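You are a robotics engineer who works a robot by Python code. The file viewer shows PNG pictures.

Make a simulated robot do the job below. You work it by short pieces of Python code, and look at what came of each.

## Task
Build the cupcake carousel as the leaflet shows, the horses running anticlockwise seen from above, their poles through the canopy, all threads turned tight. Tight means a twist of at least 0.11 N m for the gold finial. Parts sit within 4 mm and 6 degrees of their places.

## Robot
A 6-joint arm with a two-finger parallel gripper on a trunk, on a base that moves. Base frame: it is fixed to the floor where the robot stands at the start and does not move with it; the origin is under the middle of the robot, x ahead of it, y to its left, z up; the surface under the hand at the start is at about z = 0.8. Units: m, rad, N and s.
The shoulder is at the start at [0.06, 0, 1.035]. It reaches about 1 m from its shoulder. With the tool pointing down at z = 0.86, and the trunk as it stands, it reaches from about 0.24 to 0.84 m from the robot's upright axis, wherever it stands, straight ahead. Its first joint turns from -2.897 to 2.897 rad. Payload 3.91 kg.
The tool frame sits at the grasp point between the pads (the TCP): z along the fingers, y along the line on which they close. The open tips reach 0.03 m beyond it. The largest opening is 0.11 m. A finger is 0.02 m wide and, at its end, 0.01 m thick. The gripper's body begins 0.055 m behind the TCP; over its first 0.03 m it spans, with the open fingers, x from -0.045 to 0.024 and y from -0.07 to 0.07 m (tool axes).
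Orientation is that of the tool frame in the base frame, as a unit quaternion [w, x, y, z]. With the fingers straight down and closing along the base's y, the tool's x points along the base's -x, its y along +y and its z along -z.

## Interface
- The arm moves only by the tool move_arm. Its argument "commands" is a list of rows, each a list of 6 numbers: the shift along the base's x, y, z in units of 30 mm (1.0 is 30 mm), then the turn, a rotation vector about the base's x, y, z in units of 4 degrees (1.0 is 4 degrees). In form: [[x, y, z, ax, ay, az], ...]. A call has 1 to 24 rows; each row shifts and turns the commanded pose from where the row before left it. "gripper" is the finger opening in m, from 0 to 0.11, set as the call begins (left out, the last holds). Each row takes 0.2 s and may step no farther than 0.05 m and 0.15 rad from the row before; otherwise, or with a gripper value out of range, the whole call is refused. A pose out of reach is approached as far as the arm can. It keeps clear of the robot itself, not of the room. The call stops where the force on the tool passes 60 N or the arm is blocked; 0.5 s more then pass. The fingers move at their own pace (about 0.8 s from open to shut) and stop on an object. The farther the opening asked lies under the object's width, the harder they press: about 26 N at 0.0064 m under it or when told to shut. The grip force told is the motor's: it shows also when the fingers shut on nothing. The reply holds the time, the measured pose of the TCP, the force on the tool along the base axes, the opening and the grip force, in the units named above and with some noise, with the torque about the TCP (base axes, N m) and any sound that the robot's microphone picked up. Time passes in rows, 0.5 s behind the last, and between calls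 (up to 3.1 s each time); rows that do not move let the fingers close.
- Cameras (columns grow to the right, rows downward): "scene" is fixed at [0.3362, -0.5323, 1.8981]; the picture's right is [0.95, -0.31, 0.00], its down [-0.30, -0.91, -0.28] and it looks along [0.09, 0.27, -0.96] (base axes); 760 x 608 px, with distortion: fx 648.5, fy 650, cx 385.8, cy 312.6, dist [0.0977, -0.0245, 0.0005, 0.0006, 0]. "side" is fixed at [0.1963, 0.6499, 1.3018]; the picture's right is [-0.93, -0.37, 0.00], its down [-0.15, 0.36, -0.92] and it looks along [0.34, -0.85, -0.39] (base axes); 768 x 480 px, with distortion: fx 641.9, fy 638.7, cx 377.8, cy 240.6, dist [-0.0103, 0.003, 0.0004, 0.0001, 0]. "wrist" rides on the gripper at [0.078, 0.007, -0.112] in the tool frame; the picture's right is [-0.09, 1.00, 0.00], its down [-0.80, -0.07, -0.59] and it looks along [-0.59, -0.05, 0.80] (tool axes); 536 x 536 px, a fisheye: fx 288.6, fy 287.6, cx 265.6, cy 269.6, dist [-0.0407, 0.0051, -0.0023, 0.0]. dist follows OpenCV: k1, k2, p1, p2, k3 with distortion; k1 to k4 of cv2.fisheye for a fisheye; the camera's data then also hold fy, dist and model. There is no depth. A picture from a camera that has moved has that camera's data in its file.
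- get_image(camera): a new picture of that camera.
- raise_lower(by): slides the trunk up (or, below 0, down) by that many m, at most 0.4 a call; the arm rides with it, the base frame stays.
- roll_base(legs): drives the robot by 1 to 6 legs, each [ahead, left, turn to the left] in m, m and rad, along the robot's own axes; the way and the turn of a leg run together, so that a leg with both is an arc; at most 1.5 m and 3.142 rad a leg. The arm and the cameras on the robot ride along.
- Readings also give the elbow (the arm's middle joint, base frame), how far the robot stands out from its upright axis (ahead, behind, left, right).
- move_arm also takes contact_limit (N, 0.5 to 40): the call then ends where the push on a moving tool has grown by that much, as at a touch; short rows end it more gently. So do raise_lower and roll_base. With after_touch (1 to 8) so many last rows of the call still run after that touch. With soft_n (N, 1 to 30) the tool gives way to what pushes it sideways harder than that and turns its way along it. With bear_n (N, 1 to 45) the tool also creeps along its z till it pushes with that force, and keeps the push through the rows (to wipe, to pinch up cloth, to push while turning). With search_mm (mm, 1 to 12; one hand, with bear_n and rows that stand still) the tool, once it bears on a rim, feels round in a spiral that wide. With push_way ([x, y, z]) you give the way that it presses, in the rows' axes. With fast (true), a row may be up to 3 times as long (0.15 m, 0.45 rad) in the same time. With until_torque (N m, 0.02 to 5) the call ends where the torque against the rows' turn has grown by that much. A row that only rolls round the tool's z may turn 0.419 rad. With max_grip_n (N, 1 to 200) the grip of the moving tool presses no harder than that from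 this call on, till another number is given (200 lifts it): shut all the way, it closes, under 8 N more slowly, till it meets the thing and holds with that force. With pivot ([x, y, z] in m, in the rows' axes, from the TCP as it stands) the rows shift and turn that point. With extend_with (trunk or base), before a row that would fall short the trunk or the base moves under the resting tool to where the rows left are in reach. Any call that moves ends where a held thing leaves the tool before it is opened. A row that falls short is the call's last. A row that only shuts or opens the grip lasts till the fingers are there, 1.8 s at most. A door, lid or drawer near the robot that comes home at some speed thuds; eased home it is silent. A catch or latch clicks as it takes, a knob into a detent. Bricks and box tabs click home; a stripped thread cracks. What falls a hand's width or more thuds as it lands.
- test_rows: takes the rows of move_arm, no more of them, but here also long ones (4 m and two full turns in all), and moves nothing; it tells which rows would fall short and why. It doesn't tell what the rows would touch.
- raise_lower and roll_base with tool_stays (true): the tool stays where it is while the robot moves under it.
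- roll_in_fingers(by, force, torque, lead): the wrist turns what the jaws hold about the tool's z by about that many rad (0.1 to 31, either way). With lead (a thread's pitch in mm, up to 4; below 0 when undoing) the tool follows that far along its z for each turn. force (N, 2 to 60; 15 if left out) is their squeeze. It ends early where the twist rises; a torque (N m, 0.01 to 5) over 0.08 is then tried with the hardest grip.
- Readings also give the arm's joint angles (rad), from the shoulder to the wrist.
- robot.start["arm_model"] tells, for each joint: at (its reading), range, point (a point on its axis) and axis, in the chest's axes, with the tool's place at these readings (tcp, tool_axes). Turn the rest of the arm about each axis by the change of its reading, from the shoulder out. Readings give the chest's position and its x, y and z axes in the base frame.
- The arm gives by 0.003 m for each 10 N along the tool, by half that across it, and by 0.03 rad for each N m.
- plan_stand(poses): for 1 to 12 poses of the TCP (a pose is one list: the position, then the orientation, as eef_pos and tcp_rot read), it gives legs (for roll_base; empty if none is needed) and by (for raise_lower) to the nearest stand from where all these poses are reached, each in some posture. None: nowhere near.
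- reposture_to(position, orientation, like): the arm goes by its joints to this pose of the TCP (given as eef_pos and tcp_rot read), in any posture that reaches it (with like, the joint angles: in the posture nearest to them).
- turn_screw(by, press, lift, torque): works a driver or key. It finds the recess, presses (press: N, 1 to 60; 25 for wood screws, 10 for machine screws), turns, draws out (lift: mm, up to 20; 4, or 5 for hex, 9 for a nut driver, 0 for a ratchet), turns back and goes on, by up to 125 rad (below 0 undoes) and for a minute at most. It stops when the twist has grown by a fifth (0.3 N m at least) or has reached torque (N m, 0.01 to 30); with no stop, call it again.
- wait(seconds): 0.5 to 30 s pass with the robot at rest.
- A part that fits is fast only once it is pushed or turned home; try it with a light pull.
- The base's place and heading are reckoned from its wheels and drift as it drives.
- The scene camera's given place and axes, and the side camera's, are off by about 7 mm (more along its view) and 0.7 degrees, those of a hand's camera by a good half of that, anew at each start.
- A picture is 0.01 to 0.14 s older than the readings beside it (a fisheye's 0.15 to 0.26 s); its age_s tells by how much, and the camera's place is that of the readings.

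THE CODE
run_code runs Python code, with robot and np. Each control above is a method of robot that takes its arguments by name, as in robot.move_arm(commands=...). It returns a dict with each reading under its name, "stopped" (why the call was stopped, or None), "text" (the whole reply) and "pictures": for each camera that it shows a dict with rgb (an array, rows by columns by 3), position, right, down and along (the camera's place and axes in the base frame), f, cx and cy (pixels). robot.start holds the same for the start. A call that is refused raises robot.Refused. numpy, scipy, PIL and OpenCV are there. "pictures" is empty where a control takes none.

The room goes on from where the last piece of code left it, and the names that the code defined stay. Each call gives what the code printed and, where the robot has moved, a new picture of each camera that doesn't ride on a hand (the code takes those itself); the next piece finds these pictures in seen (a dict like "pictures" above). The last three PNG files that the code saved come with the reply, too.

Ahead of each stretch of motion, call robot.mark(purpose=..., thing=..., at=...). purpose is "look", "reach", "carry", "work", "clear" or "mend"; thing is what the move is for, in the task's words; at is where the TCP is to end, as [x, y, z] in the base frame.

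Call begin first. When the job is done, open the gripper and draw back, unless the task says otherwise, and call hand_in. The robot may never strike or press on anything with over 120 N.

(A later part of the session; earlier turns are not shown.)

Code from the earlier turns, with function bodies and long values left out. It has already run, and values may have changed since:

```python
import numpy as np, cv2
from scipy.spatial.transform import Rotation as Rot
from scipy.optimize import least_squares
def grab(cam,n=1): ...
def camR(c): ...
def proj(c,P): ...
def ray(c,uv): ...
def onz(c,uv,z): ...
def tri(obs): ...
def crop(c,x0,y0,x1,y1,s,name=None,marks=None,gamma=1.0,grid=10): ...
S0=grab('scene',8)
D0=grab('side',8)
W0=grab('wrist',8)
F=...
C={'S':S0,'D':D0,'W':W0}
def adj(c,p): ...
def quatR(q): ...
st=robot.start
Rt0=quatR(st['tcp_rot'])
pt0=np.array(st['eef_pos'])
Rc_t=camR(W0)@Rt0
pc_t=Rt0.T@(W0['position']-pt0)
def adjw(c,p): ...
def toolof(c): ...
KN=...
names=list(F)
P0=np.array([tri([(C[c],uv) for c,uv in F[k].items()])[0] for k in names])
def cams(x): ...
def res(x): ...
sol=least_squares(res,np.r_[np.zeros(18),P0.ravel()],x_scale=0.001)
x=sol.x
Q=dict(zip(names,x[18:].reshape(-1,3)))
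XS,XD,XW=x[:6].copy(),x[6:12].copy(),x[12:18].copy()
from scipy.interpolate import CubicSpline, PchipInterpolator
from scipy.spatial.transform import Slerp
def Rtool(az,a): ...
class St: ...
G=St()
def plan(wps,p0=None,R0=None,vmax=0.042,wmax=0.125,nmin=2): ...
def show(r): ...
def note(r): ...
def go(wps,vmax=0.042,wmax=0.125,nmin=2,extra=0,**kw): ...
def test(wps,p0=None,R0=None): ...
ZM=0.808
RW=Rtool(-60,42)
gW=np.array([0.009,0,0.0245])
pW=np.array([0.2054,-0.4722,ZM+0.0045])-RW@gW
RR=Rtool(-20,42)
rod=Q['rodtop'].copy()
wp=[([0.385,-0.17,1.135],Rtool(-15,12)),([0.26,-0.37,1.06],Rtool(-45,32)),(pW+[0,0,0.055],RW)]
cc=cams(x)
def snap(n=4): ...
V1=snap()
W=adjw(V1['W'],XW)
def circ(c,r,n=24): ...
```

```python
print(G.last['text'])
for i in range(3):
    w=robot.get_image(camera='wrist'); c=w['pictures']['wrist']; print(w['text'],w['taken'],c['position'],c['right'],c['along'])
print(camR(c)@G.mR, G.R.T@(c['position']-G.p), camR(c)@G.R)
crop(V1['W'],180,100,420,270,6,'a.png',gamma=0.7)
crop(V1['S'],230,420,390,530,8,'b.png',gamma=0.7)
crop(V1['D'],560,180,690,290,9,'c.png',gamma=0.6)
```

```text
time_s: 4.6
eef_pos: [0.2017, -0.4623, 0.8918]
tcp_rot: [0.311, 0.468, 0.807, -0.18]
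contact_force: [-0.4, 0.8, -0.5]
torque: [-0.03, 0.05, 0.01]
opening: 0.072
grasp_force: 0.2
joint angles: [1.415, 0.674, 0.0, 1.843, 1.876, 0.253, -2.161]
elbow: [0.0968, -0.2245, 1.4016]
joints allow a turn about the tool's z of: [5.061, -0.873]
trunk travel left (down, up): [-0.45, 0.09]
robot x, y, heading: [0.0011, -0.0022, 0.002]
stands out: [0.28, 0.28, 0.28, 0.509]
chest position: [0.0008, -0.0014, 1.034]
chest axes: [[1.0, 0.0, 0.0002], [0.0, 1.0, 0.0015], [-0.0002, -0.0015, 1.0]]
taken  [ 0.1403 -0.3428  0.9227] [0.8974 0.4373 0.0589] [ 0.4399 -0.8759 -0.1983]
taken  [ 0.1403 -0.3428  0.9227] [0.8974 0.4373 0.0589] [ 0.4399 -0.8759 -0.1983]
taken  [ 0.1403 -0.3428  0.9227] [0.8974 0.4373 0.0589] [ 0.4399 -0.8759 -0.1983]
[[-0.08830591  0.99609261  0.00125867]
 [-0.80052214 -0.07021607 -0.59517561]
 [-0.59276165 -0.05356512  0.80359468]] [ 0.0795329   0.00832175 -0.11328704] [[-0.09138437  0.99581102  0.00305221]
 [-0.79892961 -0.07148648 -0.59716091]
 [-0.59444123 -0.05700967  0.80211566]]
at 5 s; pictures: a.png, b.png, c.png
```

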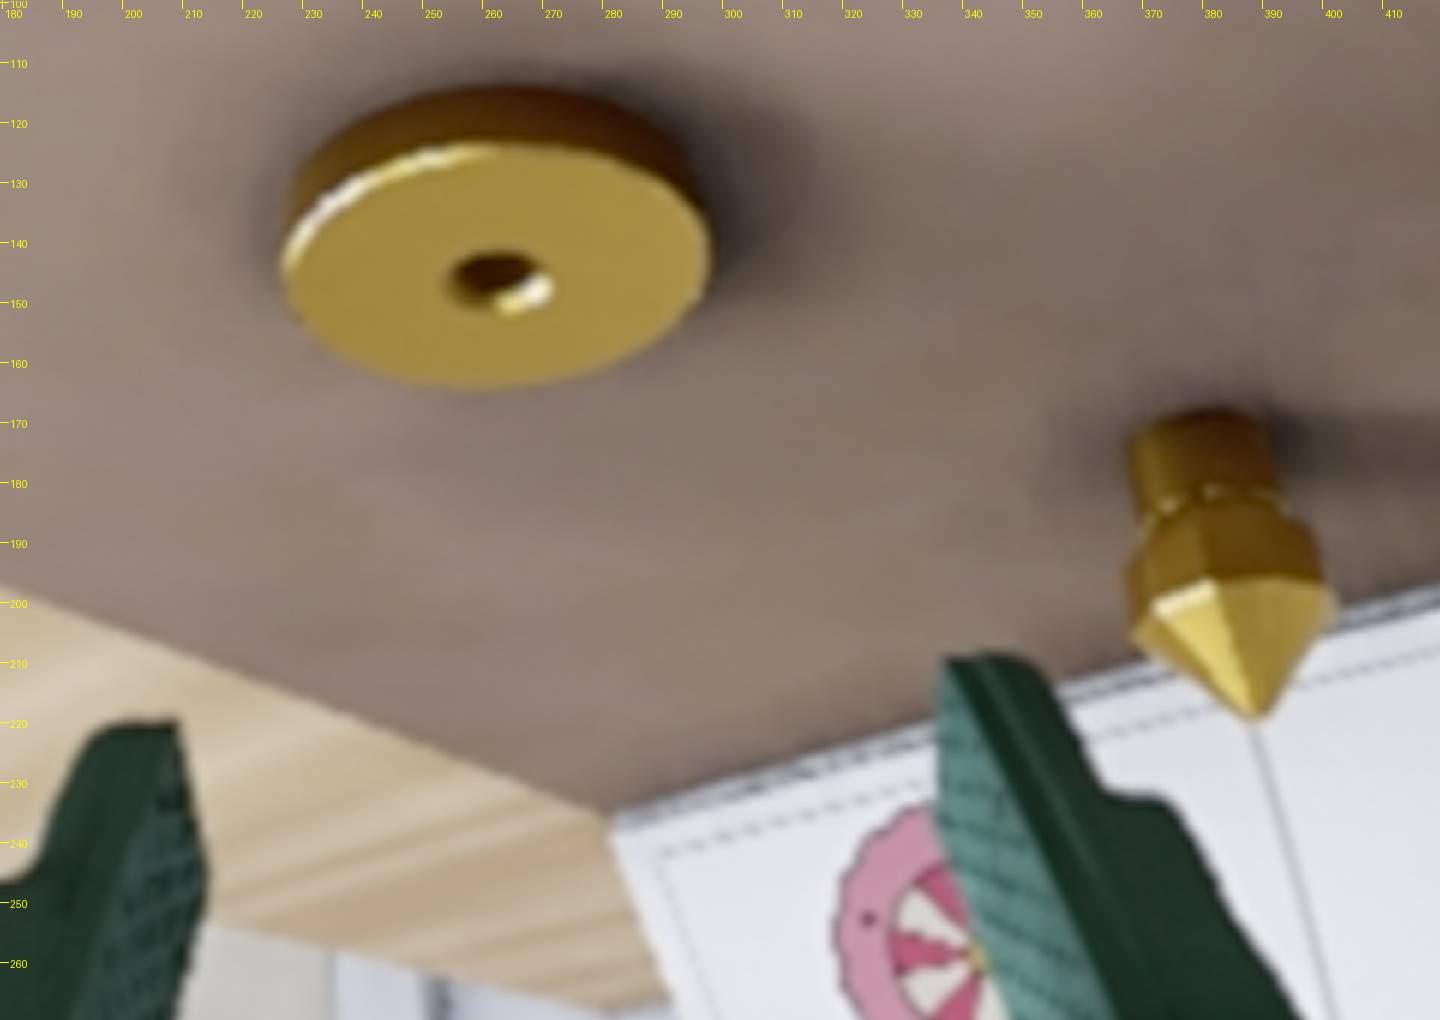

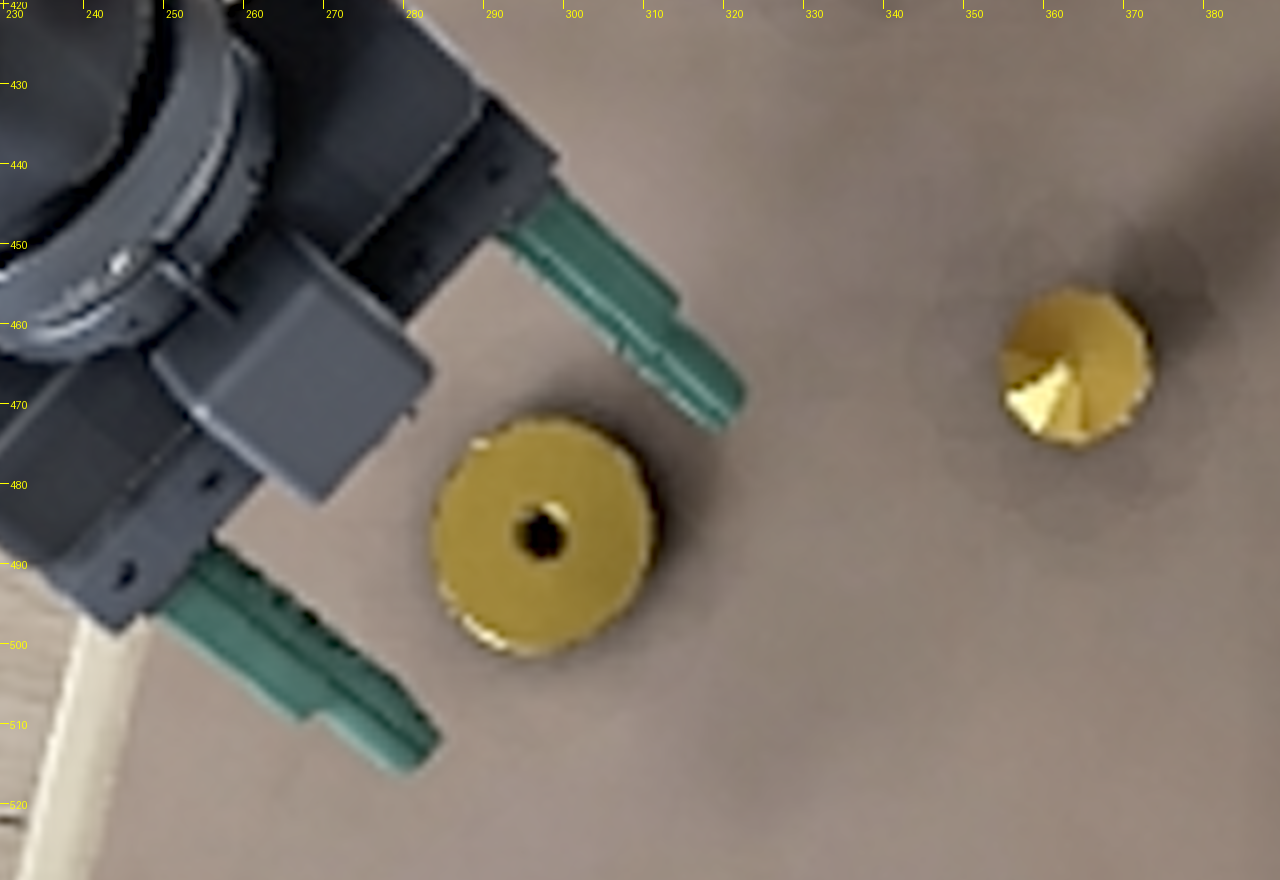

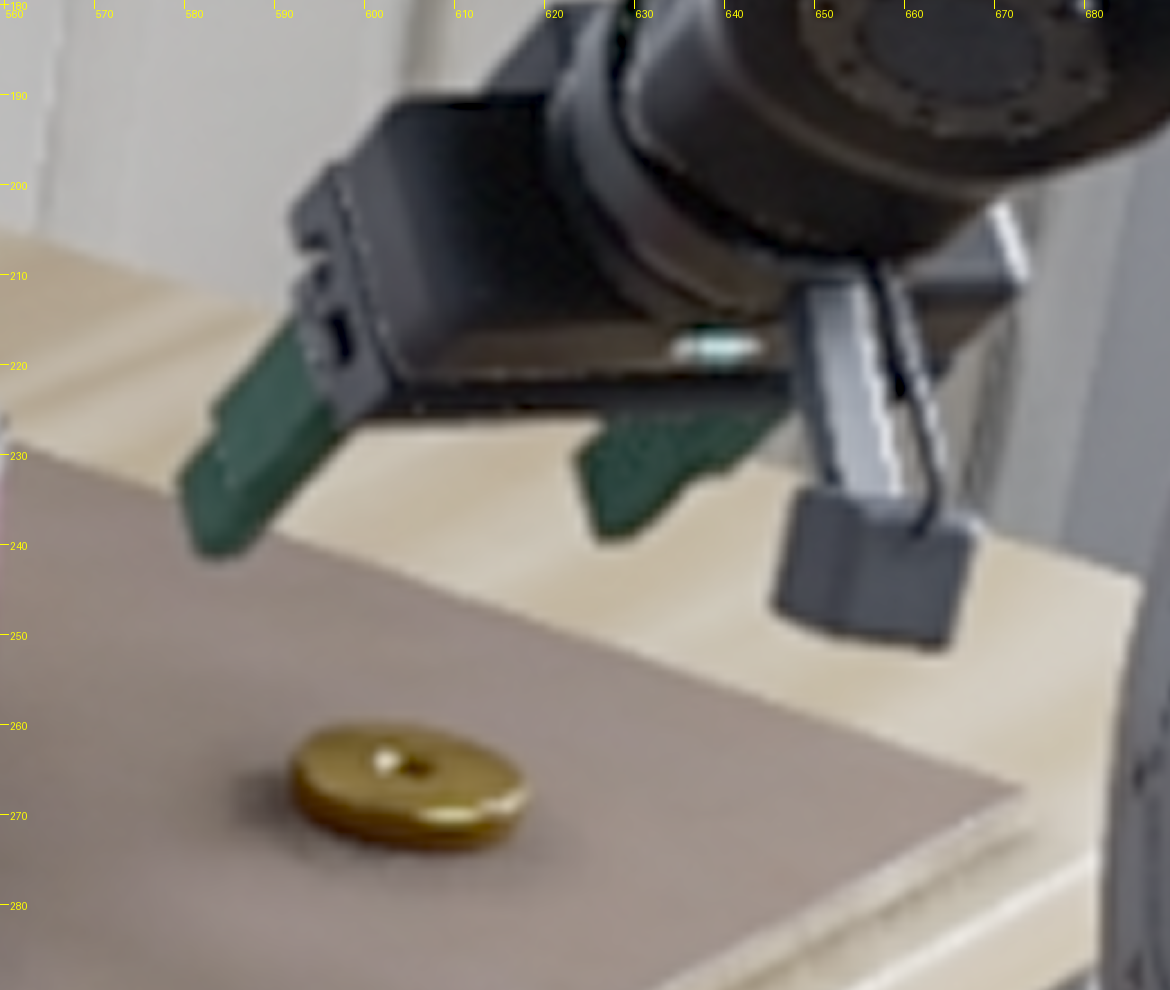

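```python
VW={'W':W0,'W1':V1['W']}
RD=[(W0,pt0,Rt0),(V1['W'],V1['p'],V1['R'])]
F['washer']['W1']=(262.9,146.4); F['washer']['S']=(297.3,486.2); F['washer']['D']=(604.6,264.6)
F['fin']['W1']=(388.7,220.5)
F['matc']=dict(S=(238,551),D=(673.2,267.3),W1=(86.5,166.3))
F['lf2']=dict(S=(401,581),W1=(281.5,236.5))
SIG={k:0.9 for k in ('fin','rodbase','rodtop','H1','H2','H3','lf','matc','lf2')}
# (camera, tool view, point in tool, pixel, sigma)
KN2=[(c,'W',pt,uv,1.0 if c=='W' else 0.5) for c,pt,uv in KN]
KN2+=[('W1','W1',(0.01,-.036,.03),(209.4,219.4),1),('W1','W1',(-0.01,-.036,.03),(214.4,245.5),1),('W1','W1',(0.01,.036,.03),(336.3,209.0),1),('W1','W1',(-0.01,.036,.03),(335.3,235.5),1),
('S','W1',(-0.01,-.036,.03),(285,511.8),.6),('S','W1',(-0.01,.036,.03),(319.2,474),.6),
('D','W1',(0.01,-.036,.03),(626,240.3),.6),('D','W1',(-0.01,-.036,.03),(623,230.5),.6)]
LEVEL=[['c1','c2','c3'],['sA','sB','sC'],['R1','R2','R3'],['H1','H2','H3']]
pc_t0=np.array([0.0785,0.0072,-0.1122]); Rc_t0=np.mean([camR(c)@R for c,p,R in RD],0); u,s_,vt=np.linalg.svd(Rc_t0); Rc_t0=u@vt
XT=np.zeros(6); CONS=[]
def toolof(c,xt=None):
    xt=XT if xt is None else xt
    Rt=camR(c).T@Rc_t0@Rot.from_rotvec(xt[3:]).as_matrix(); return c['position']-Rt@(pc_t0+xt[:3]),Rt
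def BA(verbose=True):
    global XS,XD,XW,XT,Q,cc
    def cams(x):
        d={'S':adj(S0,x[:6]),'D':adj(D0,x[6:12])}
        for k,v in VW.items(): d[k]=adjw(v,x[12:18])
        return d
    names=list(F); x0=np.r_[XS,XD,XW,XT]; c0=cams(x0)
    P0=np.array([tri([(c0[c],uv) for c,uv in F[k].items()])[0] for k in names])
    by={c:[(i,F[k][c],SIG.get(k,0.4)) for i,k in enumerate(names) if c in F[k]] for c in c0}
    def res(x):
        c_=cams(x); P=x[24:].reshape(-1,3); r=[]; q=dict(zip(names,P))
        for c,l in by.items():
            if l: r+=list(((proj(c_[c],P[[a[0] for a in l]])-np.array([a[1] for a in l]))/np.array([a[2] for a in l])[:,None]).ravel())
        T={k:toolof(v,x[18:24]) for k,v in VW.items()}
        for c,tv,pt,uv,sg in KN2: r+=list((proj(c_[c],T[tv][0]+T[tv][1]@np.array(pt))[0]-uv)/sg)
        for c,p,R in RD:
            a,b=toolof(c,x[18:24]); r+=list((a-p)/0.001)+list(Rot.from_matrix(b@R.T).as_rotvec()/0.002)
        r+=list(x[0:3]/0.006)+list(x[3:6]/0.009)+list(x[6:9]/0.006)+list(x[9:12]/0.009)+list(x[12:15]/0.004)+list(x[15:18]/0.005)+list(x[18:21]/0.001)
        r+=list((q['rodtop']-q['rodbase'])[:2]/0.0005)
        for g in LEVEL:
            z=np.array([q[k][2] for k in g]); r+=list((z-z.mean())/0.0004)
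        r+=list((q['chub']-(q['c1']+q['c2']+q['c3'])/3)[:2]/0.0004)+list((q['hub']-(q['sA']+q['sB']+q['sC'])/3)[:2]/0.0004)
        for f in CONS: r+=list(f(q,T))
        return np.array(r)
    sol=least_squares(res,np.r_[x0,P0.ravel()],x_scale=0.001,loss='soft_l1',f_scale=2)
    x=sol.x; XS,XD,XW,XT=[x[6*i:6*i+6].copy() for i in range(4)]; cc=cams(x); Q=dict(zip(names,x[24:].reshape(-1,3)))
    print('cost',round(sol.cost,1)); print(x[:24].reshape(4,6).round(4))
    sd=np.sqrt(np.diag(np.linalg.inv(sol.jac.T@sol.jac)))[24:].reshape(-1,3)
    for k,s in zip(names,sd):
        if verbose is True or k in verbose: print(k,Q[k].round(4),(s*1000).round(1),' '.join(c+str((proj(cc[c],Q[k])[0]-uv).round(1)) for c,uv in F[k].items()))
    if verbose is True:
        for c,tv,pt,uv,sg in KN2: a,b=toolof(VW[tv]); print(c,tv,(proj(cc[c],a+b@np.array(pt))[0]-uv).round(1),end='; ')
BA()
print(toolof(V1['W'])[0],G.p)
```

```text
cost 34.6
[[-0.0022  0.001   0.0027 -0.0101  0.0056  0.004 ]
 [-0.0003 -0.0066 -0.0062 -0.0075  0.0101  0.0002]
 [-0.0036  0.0025 -0.0045  0.0036  0.0083  0.0026]
 [-0.0002  0.0003  0.0003  0.0003  0.0003 -0.    ]]
rodtop [ 0.394  -0.2111  1.0529] [0.8 1.2 1.2] S[-0.  -0.2] D[-0.1  1.4] W[-1. -0.]
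rodbase [ 0.3939 -0.2113  0.8307] [0.8 1.2 1.7] S[0.4 0.1] D[-0.8 -0.7] W[ 0.8 -0.6]
col [ 0.2944 -0.3625  0.9181] [0.7 1.  1. ] S[-0.  -0.1] D[-0.   0.3] W[-0.3  0.1]
washer [ 0.2023 -0.4716  0.8191] [0.7 1.  0.9] S[0.2 0.1] D[ 0.4 -0.1] W1[ 0.1 -0.1]
hub [0.5179 0.0261 0.8402] [0.9 1.1 1.2] S[-0.1 -0.1] D[-0.2  0. ] W[-0.1 -0. ]
sA [0.6002 0.0067 0.8393] [1.1 1.3 1.2] S[-0.   0.1] D[ 0.  -0.5] W[ 0.3 -0. ]
sB [ 0.46   -0.0351  0.8398] [0.8 1.  1.1] D[0.  0.4] W[-0.2  0.1]
sC [0.4937 0.107  0.8396] [1.  1.3 1.1] D[0.1 0.1] W[-0.   0.2]
c1 [ 0.6831 -0.0296  0.8142] [1.2 1.5 1.5] S[-0.   0.1] D[-0.1  0. ]
c2 [ 0.8221 -0.0759  0.8141] [1.6 1.8 1.5] S[-0.  -0.2] D[ 0.1 -0.2]
c3 [ 0.7129 -0.1735  0.8143] [1.3 1.5 1.5] S[ 0.1 -0. ] D[0.1 0.2]
chub [ 0.7394 -0.093   0.8652] [1.3 1.6 1.4] S[-0.   0.1] D[-0. -0.]
R1 [0.5658 0.0767 0.8157] [1.1 1.4 1.2] S[-0.   0.1] D[-0.  0.]
R2 [ 0.5379 -0.0412  0.8157] [1.  1.2 1.2] S[ 0.2 -0. ] D[0.1 0.1] W[ 0. -0.]
R3 [0.4501 0.0412 0.8155] [0.9 1.1 1.2] D[ 0.2 -0.1] W[0.1 0.2]
H1 [ 0.5902 -0.2446  0.9576] [1.4 1.8 1.4] S[0.1 0.1] D[0.  0.6]
H2 [ 0.6658 -0.2513  0.9575] [1.5 1.9 1.4] S[-0.1  0. ] D[-0.1 -0.2]
H3 [ 0.7128 -0.3108  0.9575] [1.6 1.9 1.5] S[ 0.  -0.2] D[ 0.2 -0.4]
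fin [ 0.3113 -0.4755  0.852 ] [1.2 1.3 1.1] S[ 0.2 -1.2] W[-1.4  0.3] W1[-0.4 -0.4]
lf [ 0.4891 -0.2712  0.8108] [1.2 1.7 1.9] S[-0.3  0.6] D[-0.3 -0.5] W[ 0.5 -0.1]
matc [ 0.0866 -0.5342  0.809 ] [1.  1.6 1.3] S[-0.7  0.1] D[ 0.1 -0.4] W1[ 0.4 -0.2]
lf2 [ 0.3156 -0.6547  0.8106] [1.4 1.7 1.6] S[-0.2  0.2] W1[ 0.2 -0. ]
W W [ 0.3 -1.4]; W W [0.8 0.4]; W W [ 0.2 -1. ]; W W [-1.   0.8]; D W [-0.5 -0.1]; D W [0.2 0. ]; D W [-0.4 -0.7]; D W [0.3 0.4]; W1 W1 [ 0.1 -1.6]; W1 W1 [1.3 1.3]; W1 W1 [-1.1 -0.6]; W1 W1 [-1.   2.9]; S W1 [ 0.2 -0.1]; S W1 [-0.4  0.3]; D W1 [-0.4  0. ]; D W1 [-0.2 -0.3]; [ 0.19989672 -0.46212364  0.8921462 ] [ 0.2005473  -0.46379488  0.89172922]
at 5 s; pictures: none, as the robot has not moved
```

```python
AM=robot.start['arm_model']; CH=np.array([0.0012,-0.0005,1.034]); JI=[0,1,3,4,5,6]
def fk(q,pts=False):
    R=np.eye(3); t=np.zeros(3); P=[]
    for i,j in enumerate(JI):
        a=np.array(AM['axis'][j]); a/=np.linalg.norm(a); p=np.array(AM['point'][j]); P.append(R@p+t+CH)
        Rj=Rot.from_rotvec(a*(q[i]-AM['at'][j])).as_matrix(); t=R@(p-Rj@p)+t; R=R@Rj
    o=(R@np.array(AM['tcp'])+t+CH,R@np.array(AM['tool_axes']).T)
    return o+(np.array(P),) if pts else o
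def ik(p,R,q0):
    f=lambda q:(lambda a:np.r_[a[0]-p,0.2*Rot.from_matrix(a[1]@R.T).as_rotvec()])(fk(q))
    s=least_squares(f,q0); return s.x,np.linalg.norm(s.fun)
def qnow(): return np.array(G.last['joint angles'])[JI]
def sim(wps,q=None,p0=None,R0=None,every=2):
    rows,pp,rr=plan(wps,p0,R0); q=qnow() if q is None else q; mx=0
    for i in range(len(pp)):
        q2,e=ik(pp[i],rr[i].as_matrix(),q); 
        if i: mx=max(mx,np.abs(q2-q).max())
        q=q2
        if i%every==0 or i==len(pp)-1: print(' ',pp[i].round(3),q.round(2),'' if e<1e-4 else 'ERR %.3f'%e)
    print(' rows',len(rows),'max joint step',round(mx,2)); return q
print(fk(qnow())[0])
gW=np.array([0.0085,0,0.0255]); rod=Q['rodtop'].copy()
pW=np.array([Q['washer'][0],Q['washer'][1],0.8155])-RW@gW; print(pW,pW+RW@np.array([.01,0,.03]))
q=sim([(pW,RW)])
for az in (-45,-20,0,15):
    RR=Rtool(az,42); print(az)
    top=rod+[0,0,0.02]-RR@gW
    q1=sim([(pW+[0.01,0.02,0.12],RW),(top+[-0.05,-0.07,0.0],Rtool((2*az-60)/3,42)),(top,RR)],q,pW,RW,every=3)
    sim([(top-[0,0,0.24],RR)],q1,top,RR)
```

```text
[ 0.20258406 -0.46136142  0.89185489]
[ 0.19694098 -0.46225197  0.8401378 ] [ 0.20326221 -0.47320067  0.81115215]
  [ 0.201 -0.464  0.892] [ 1.41  0.68  1.83  1.83  0.25 -2.12] 
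  [ 0.198 -0.463  0.85 ] [ 1.48  0.8   1.86  2.18  0.35 -2.54] 
  [ 0.197 -0.462  0.84 ] [ 1.49  0.83  1.87  2.24  0.37 -2.61] 
 rows 3 max joint step 0.3
-45
  [ 0.197 -0.462  0.84 ] [ 1.49  0.83  1.87  2.24  0.37 -2.61] 
  [ 0.202 -0.451  0.928] [ 1.34  0.56  1.85  1.47  0.19 -1.69] 
  [ 0.237 -0.401  1.025] [ 1.02  0.27  2.02  0.19  0.12 -0.22] 
  [ 0.313 -0.304  1.092] [ 0.66  0.04  2.16 -0.63  0.27  0.79] 
  [ 0.38  -0.212  1.098] [ 0.31  0.02  2.2  -0.92  0.4   1.25] 
  [ 0.386 -0.204  1.098] [ 0.28  0.03  2.19 -0.93  0.41  1.28] 
 rows 13 max joint step 0.53
  [ 0.386 -0.204  1.098] [ 0.28  0.03  2.19 -0.93  0.41  1.28] 
  [ 0.386 -0.204  1.058] [ 0.39  0.12  2.29 -1.41  0.26  1.7 ] 
  [ 0.386 -0.204  0.978] [ 0.68  0.33  2.29 -2.82  0.22  2.91] 
  [ 0.386 -0.204  0.898] [ 0.69  0.63  2.31 -3.02  0.53  3.1 ] 
  [ 0.386 -0.204  0.858] [ 0.69  0.79  2.3  -3.05  0.69  3.13] 
 rows 8 max joint step 0.91
-20
  [ 0.197 -0.462  0.84 ] [ 1.49  0.83  1.87  2.24  0.37 -2.61] 
  [ 0.202 -0.451  0.928] [ 1.34  0.56  1.85  1.48  0.19 -1.7 ] 
  [ 0.236 -0.402  1.025] [ 1.11  0.27  1.94  0.61  0.26 -0.76] 
  [ 0.311 -0.307  1.092] [ 0.76  0.04  2.01  0.2   0.37 -0.27] 
  [ 0.378 -0.216  1.098] [ 0.46 -0.01  2.04  0.15  0.38 -0.2 ] 
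  [ 0.384 -0.207  1.098] [ 0.43 -0.    2.04  0.15  0.38 -0.2 ] 
 rows 13 max joint step 0.52
  [ 0.384 -0.207  1.098] [ 0.43 -0.    2.04  0.15  0.38 -0.2 ] 
  [ 0.384 -0.207  1.058] [ 0.44  0.08  2.09  0.24  0.25 -0.29] 
  [ 0.384 -0.207  0.978] [ 0.58  0.28  2.07  1.15  0.17 -1.32] 
  [ 0.384 -0.207  0.898] [ 0.84  0.59  2.14  2.21  0.41 -2.63] 
  [ 0.384 -0.207  0.858] [ 0.89  0.76  2.17  2.43  0.55 -2.93] 
 rows 8 max joint step 0.78
0
  [ 0.197 -0.462  0.84 ] [ 1.49  0.83  1.87  2.24  0.37 -2.61] 
  [ 0.202 -0.452  0.926] [ 1.34  0.57  1.85  1.51  0.2  -1.73] 
  [ 0.235 -0.404  1.021] [ 1.16  0.29  1.91  0.76  0.33 -0.99] 
  [ 0.309 -0.312  1.091] [ 0.9   0.07  1.92  0.57  0.54 -0.83] 
  [ 0.367 -0.235  1.098] [ 0.72  0.05  1.9   0.66  0.66 -1.02] 
  [ 0.383 -0.211  1.098] [ 0.67  0.06  1.89  0.69  0.71 -1.09] 
 rows 14 max joint step 0.52
  [ 0.383 -0.211  1.098] [ 0.67  0.06  1.89  0.69  0.71 -1.09] 
  [ 0.383 -0.211  1.058] [ 0.69  0.13  1.94  0.81  0.63 -1.25] 
  [ 0.383 -0.211  0.978] [ 0.75  0.33  2.    1.15  0.53 -1.7 ] 
  [ 0.383 -0.211  0.898] [ 0.85  0.59  2.02  1.58  0.53 -2.29] 
  [ 0.383 -0.211  0.858] [ 0.9   0.74  2.02  1.78  0.56 -2.57] 
 rows 8 max joint step 0.3
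15
  [ 0.197 -0.462  0.84 ] [ 1.49  0.83  1.87  2.24  0.37 -2.61] 
  [ 0.203 -0.45   0.932] [ 1.33  0.55  1.86  1.43  0.19 -1.64] 
  [ 0.235 -0.404  1.022] [ 1.19  0.29  1.89  0.81  0.39 -1.09] 
  [ 0.302 -0.324  1.086] [ 1.    0.11  1.87  0.7   0.65 -1.08] 
  [ 0.355 -0.254  1.098] [ 0.86  0.1   1.84  0.76  0.83 -1.28] 
  [ 0.384 -0.214  1.098] [ 0.77  0.13  1.8   0.79  0.95 -1.42] 
 rows 15 max joint step 0.56
  [ 0.384 -0.214  1.098] [ 0.77  0.13  1.8   0.79  0.95 -1.42] 
  [ 0.384 -0.214  1.058] [ 0.78  0.2   1.85  0.86  0.87 -1.55] 
  [ 0.384 -0.214  0.978] [ 0.81  0.39  1.92  1.05  0.75 -1.85] 
  [ 0.384 -0.214  0.898] [ 0.86  0.62  1.94  1.3   0.68 -2.23] 
  [ 0.384 -0.214  0.858] [ 0.89  0.75  1.93  1.43  0.66 -2.42] 
 rows 8 max joint step 0.19
at 5 s; pictures: none, as the robot has not moved
```

```python
def tcp():
    return toolof(robot.get_image(camera='wrist')['pictures']['wrist'])
def sync():
    G.p,G.R=tcp(); return G.p
sync()
r=go([(pW,RW)],vmax=0.02)
print(tcp()[0]-pW)
V2=snap()
W=adjw(V2['W'],XW)
crop(W,170,170,380,310,6,'a.png',gamma=0.7,marks=proj(W,np.r_[circ(Q['washer'],0.0225),[Q['washer']]]))
crop(V2['S'],230,420,390,530,8,'b.png',gamma=0.7)
crop(V2['D'],560,200,690,310,9,'c.png',gamma=0.6)
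```

```text
{'stopped': None, 'eef_pos': [0.1962, -0.4631, 0.8408], 'tcp_rot': [0.311, 0.465, 0.809, -0.178], 'contact_force': [0.4, -0.4, 0.6], 'torque': [0.01, 0.0, 0.01], 'opening': 0.072, 'grasp_force': 0.0, 'joint angles': [1.489, 0.831, 0.0, 1.866, 2.232, 0.377, -2.609]}
["joints allow a turn about the tool's z of: [5.585, -0.349]"]
err mm [-0.7 -0.8  0.7] deg [ 0.02 -0.07  0.25]
[-0.00085471 -0.00230739  0.00027875]
cam in tool [ 0.0775  0.0063 -0.111 ]
at 6 s; pictures: scene, side, a.png, b.png, c.png
```

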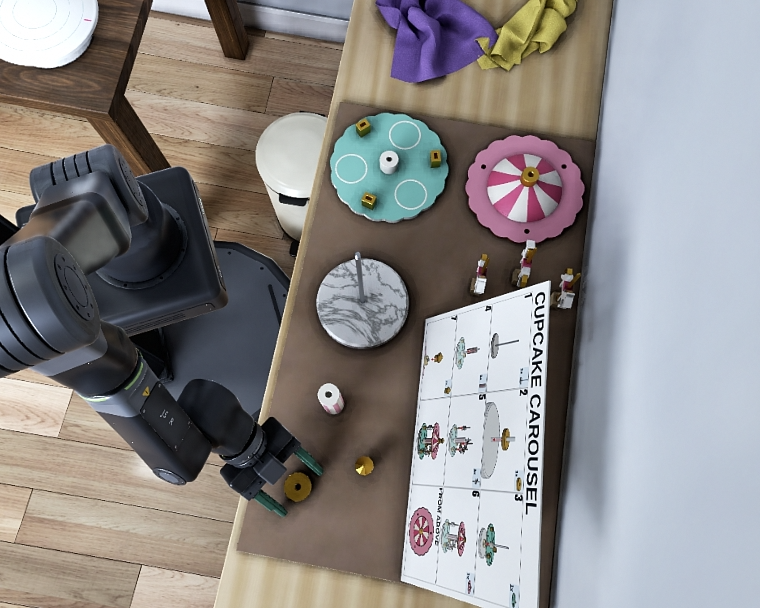

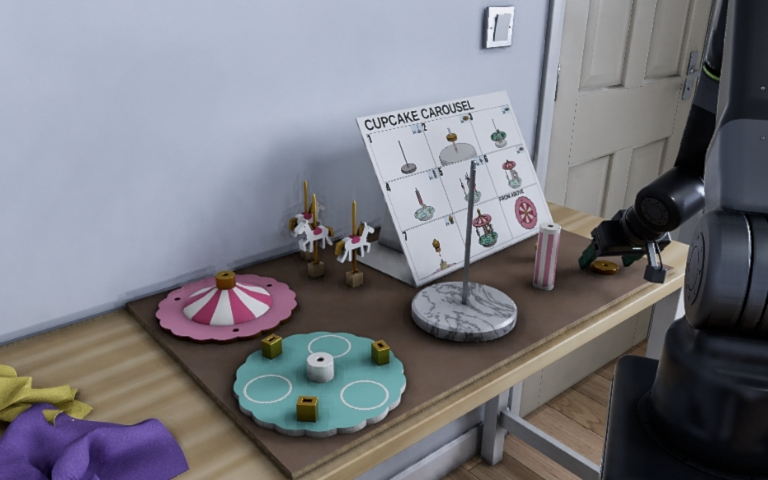

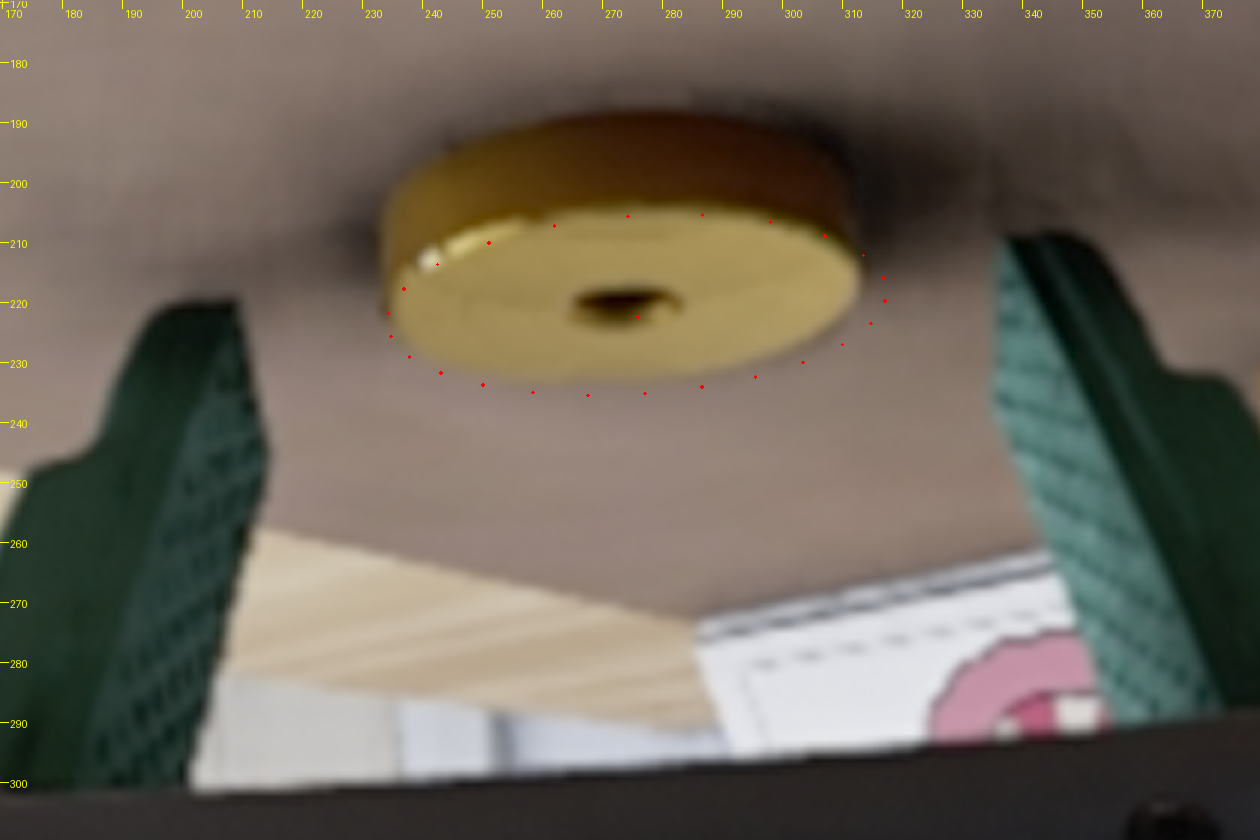

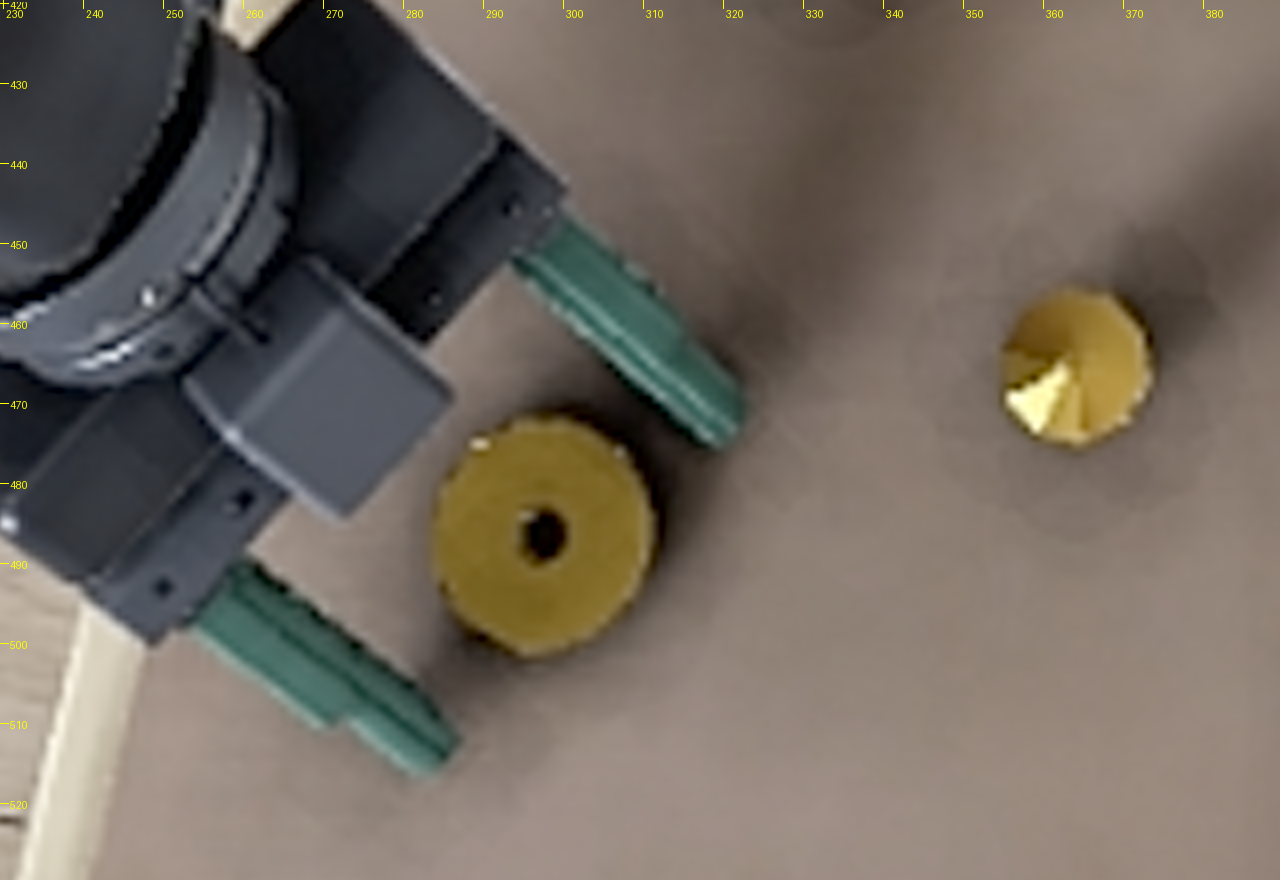

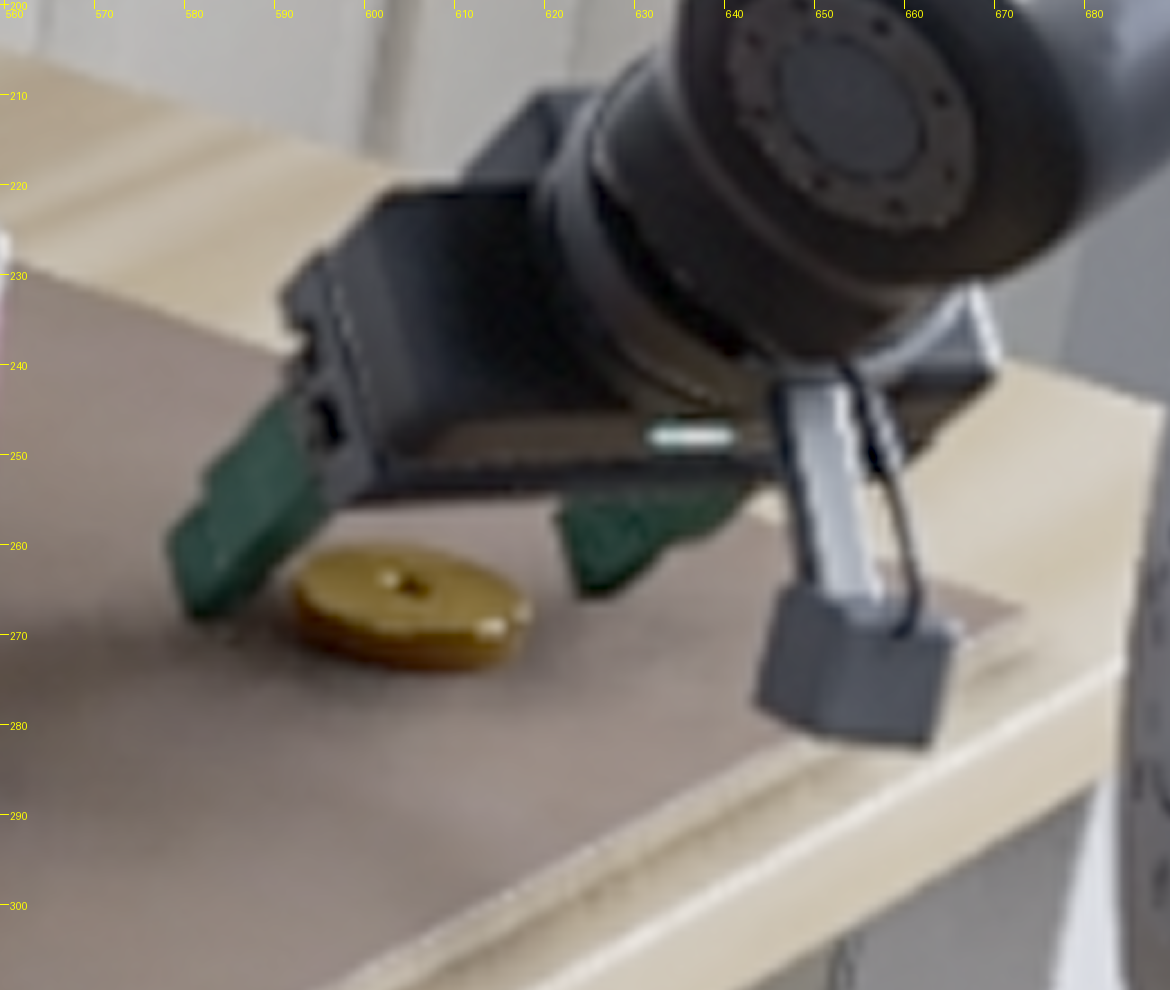

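```python
def rel(d,rot=(0,0,0),n=1,extra=0,**kw):
    row=list(np.array(d,float)/n/0.03)+list(np.array(rot,float)/n/4)
    r=robot.move_arm(commands=[row]*n+[[0]*6]*extra,**kw); note(r)
    if r['stopped'] is None: G.p=G.p+np.array(d); G.R=Rot.from_rotvec(np.radians(rot)).as_matrix()@G.R
    else: G.p=G.mp.copy(); G.R=G.mR.copy()
    return r
# commanded pose, kept from the start
G.p=pW-(toolof(V1['W'])[0]-np.array([0.2005473,-0.46379488,0.89172922])); G.R=RW@toolof(V1['W'])[1].T@RW
print(G.p)
r=rel([-0.0004,0.0007,-0.0018],extra=4,gripper=0.0)
V3=snap()
crop(V3['W'],170,170,380,310,6,'a.png',gamma=0.7)
print(tcp()[0]-G.p)
```

```text
[ 0.19759156 -0.46392321  0.83972082]
{'stopped': None, 'eef_pos': [0.1978, -0.4616, 0.8389], 'tcp_rot': [0.311, 0.466, 0.809, -0.178], 'contact_force': [0.6, -1.0, 1.6], 'torque': [-0.02, -0.06, 0.0], 'opening': 0.0432, 'grasp_force': 26.0, 'joint angles': [1.492, 0.834, 0.0, 1.869, 2.239, 0.382, -2.62]}
['mean force: [-0.15, -0.26, 0.98]', "joints allow a turn about the tool's z of: [5.585, -0.349]"]
cam in tool [ 0.0796  0.0056 -0.1132]
[-0.00152593  0.00241968  0.00102448]
at 7 s; pictures: scene, side, a.png
```

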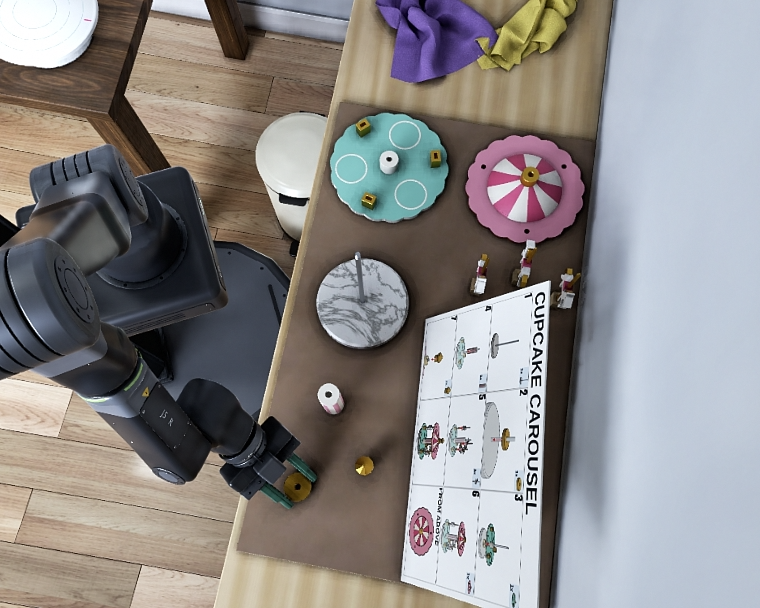

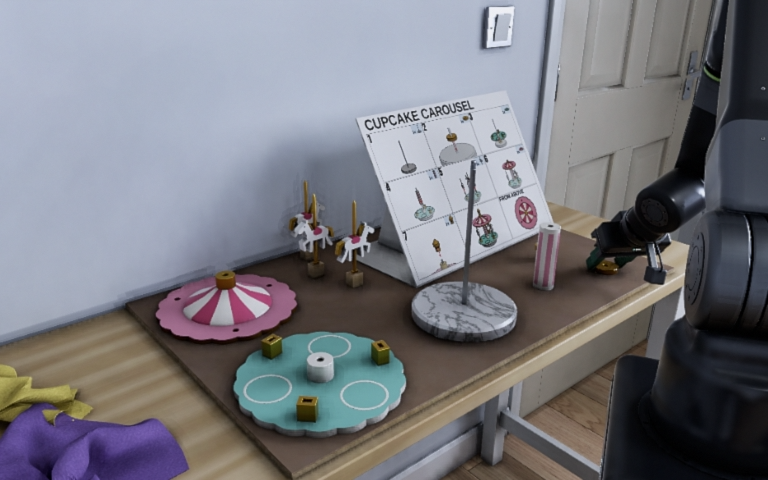

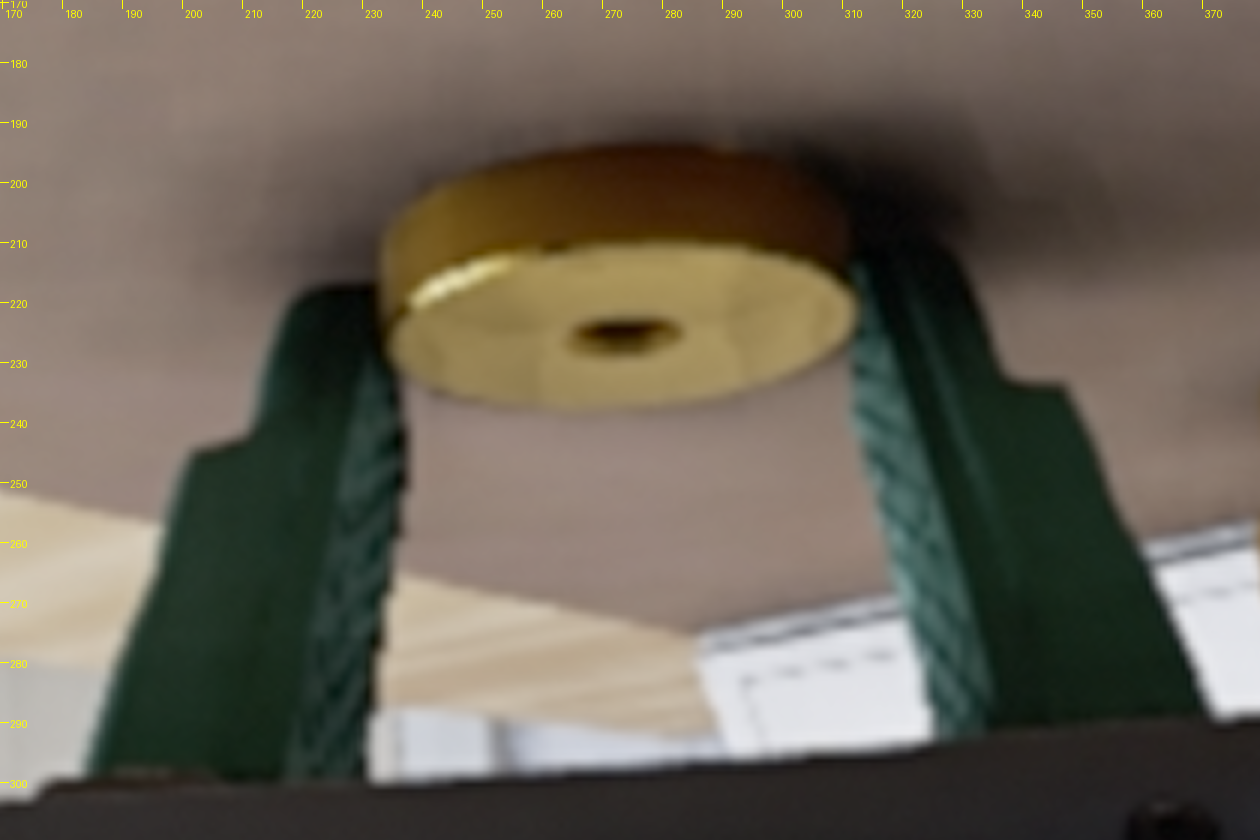

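```python
RR=Rtool(12,42); gW=np.array([0.0075,0,0.0235])
top=rod+[0,0,0.016]-RR@gW
robot.mark(purpose='carry',thing='gold washer',at=(np.array([rod[0],rod[1],0.8347])-RR@gW).tolist())
r=go([(G.p+[0.012,0.02,0.11],Rtool(-52,42)),(top+[-0.06,-0.075,0.002],Rtool(-10,42)),(top,RR)])
V4=snap(); V4['cp']=G.p.copy(); V4['cR']=G.R.copy()
W=adjw(V4['W'],XW)
crop(W,170,130,380,300,6,'a.png',gamma=0.7,marks=proj(W,[rod,rod-[0,0,0.03]]))
crop(V4['D'],430,110,520,200,11,'b.png',gamma=0.7)
crop(V4['S'],300,200,400,300,10,'c.png',gamma=0.7)
```

```text
{'stopped': None, 'eef_pos': [0.3835, -0.2111, 1.0924], 'tcp_rot': [0.355, -0.097, 0.929, 0.038], 'contact_force': [-0.8, 0.3, -0.9], 'torque': [0.02, 0.0, 0.03], 'opening': 0.0432, 'grasp_force': 25.9, 'joint angles': [0.749, 0.124, 0.0, 1.827, 0.782, 0.888, -1.375]}
["joints allow a turn about the tool's z of: [4.363, -1.571]"]
err mm [-0.6  2.2  1. ] deg [ 0.06  0.18 -0.04]
cam in tool [ 0.0783  0.0081 -0.1122]
at 11 s; pictures: scene, side, a.png, b.png, c.png
```

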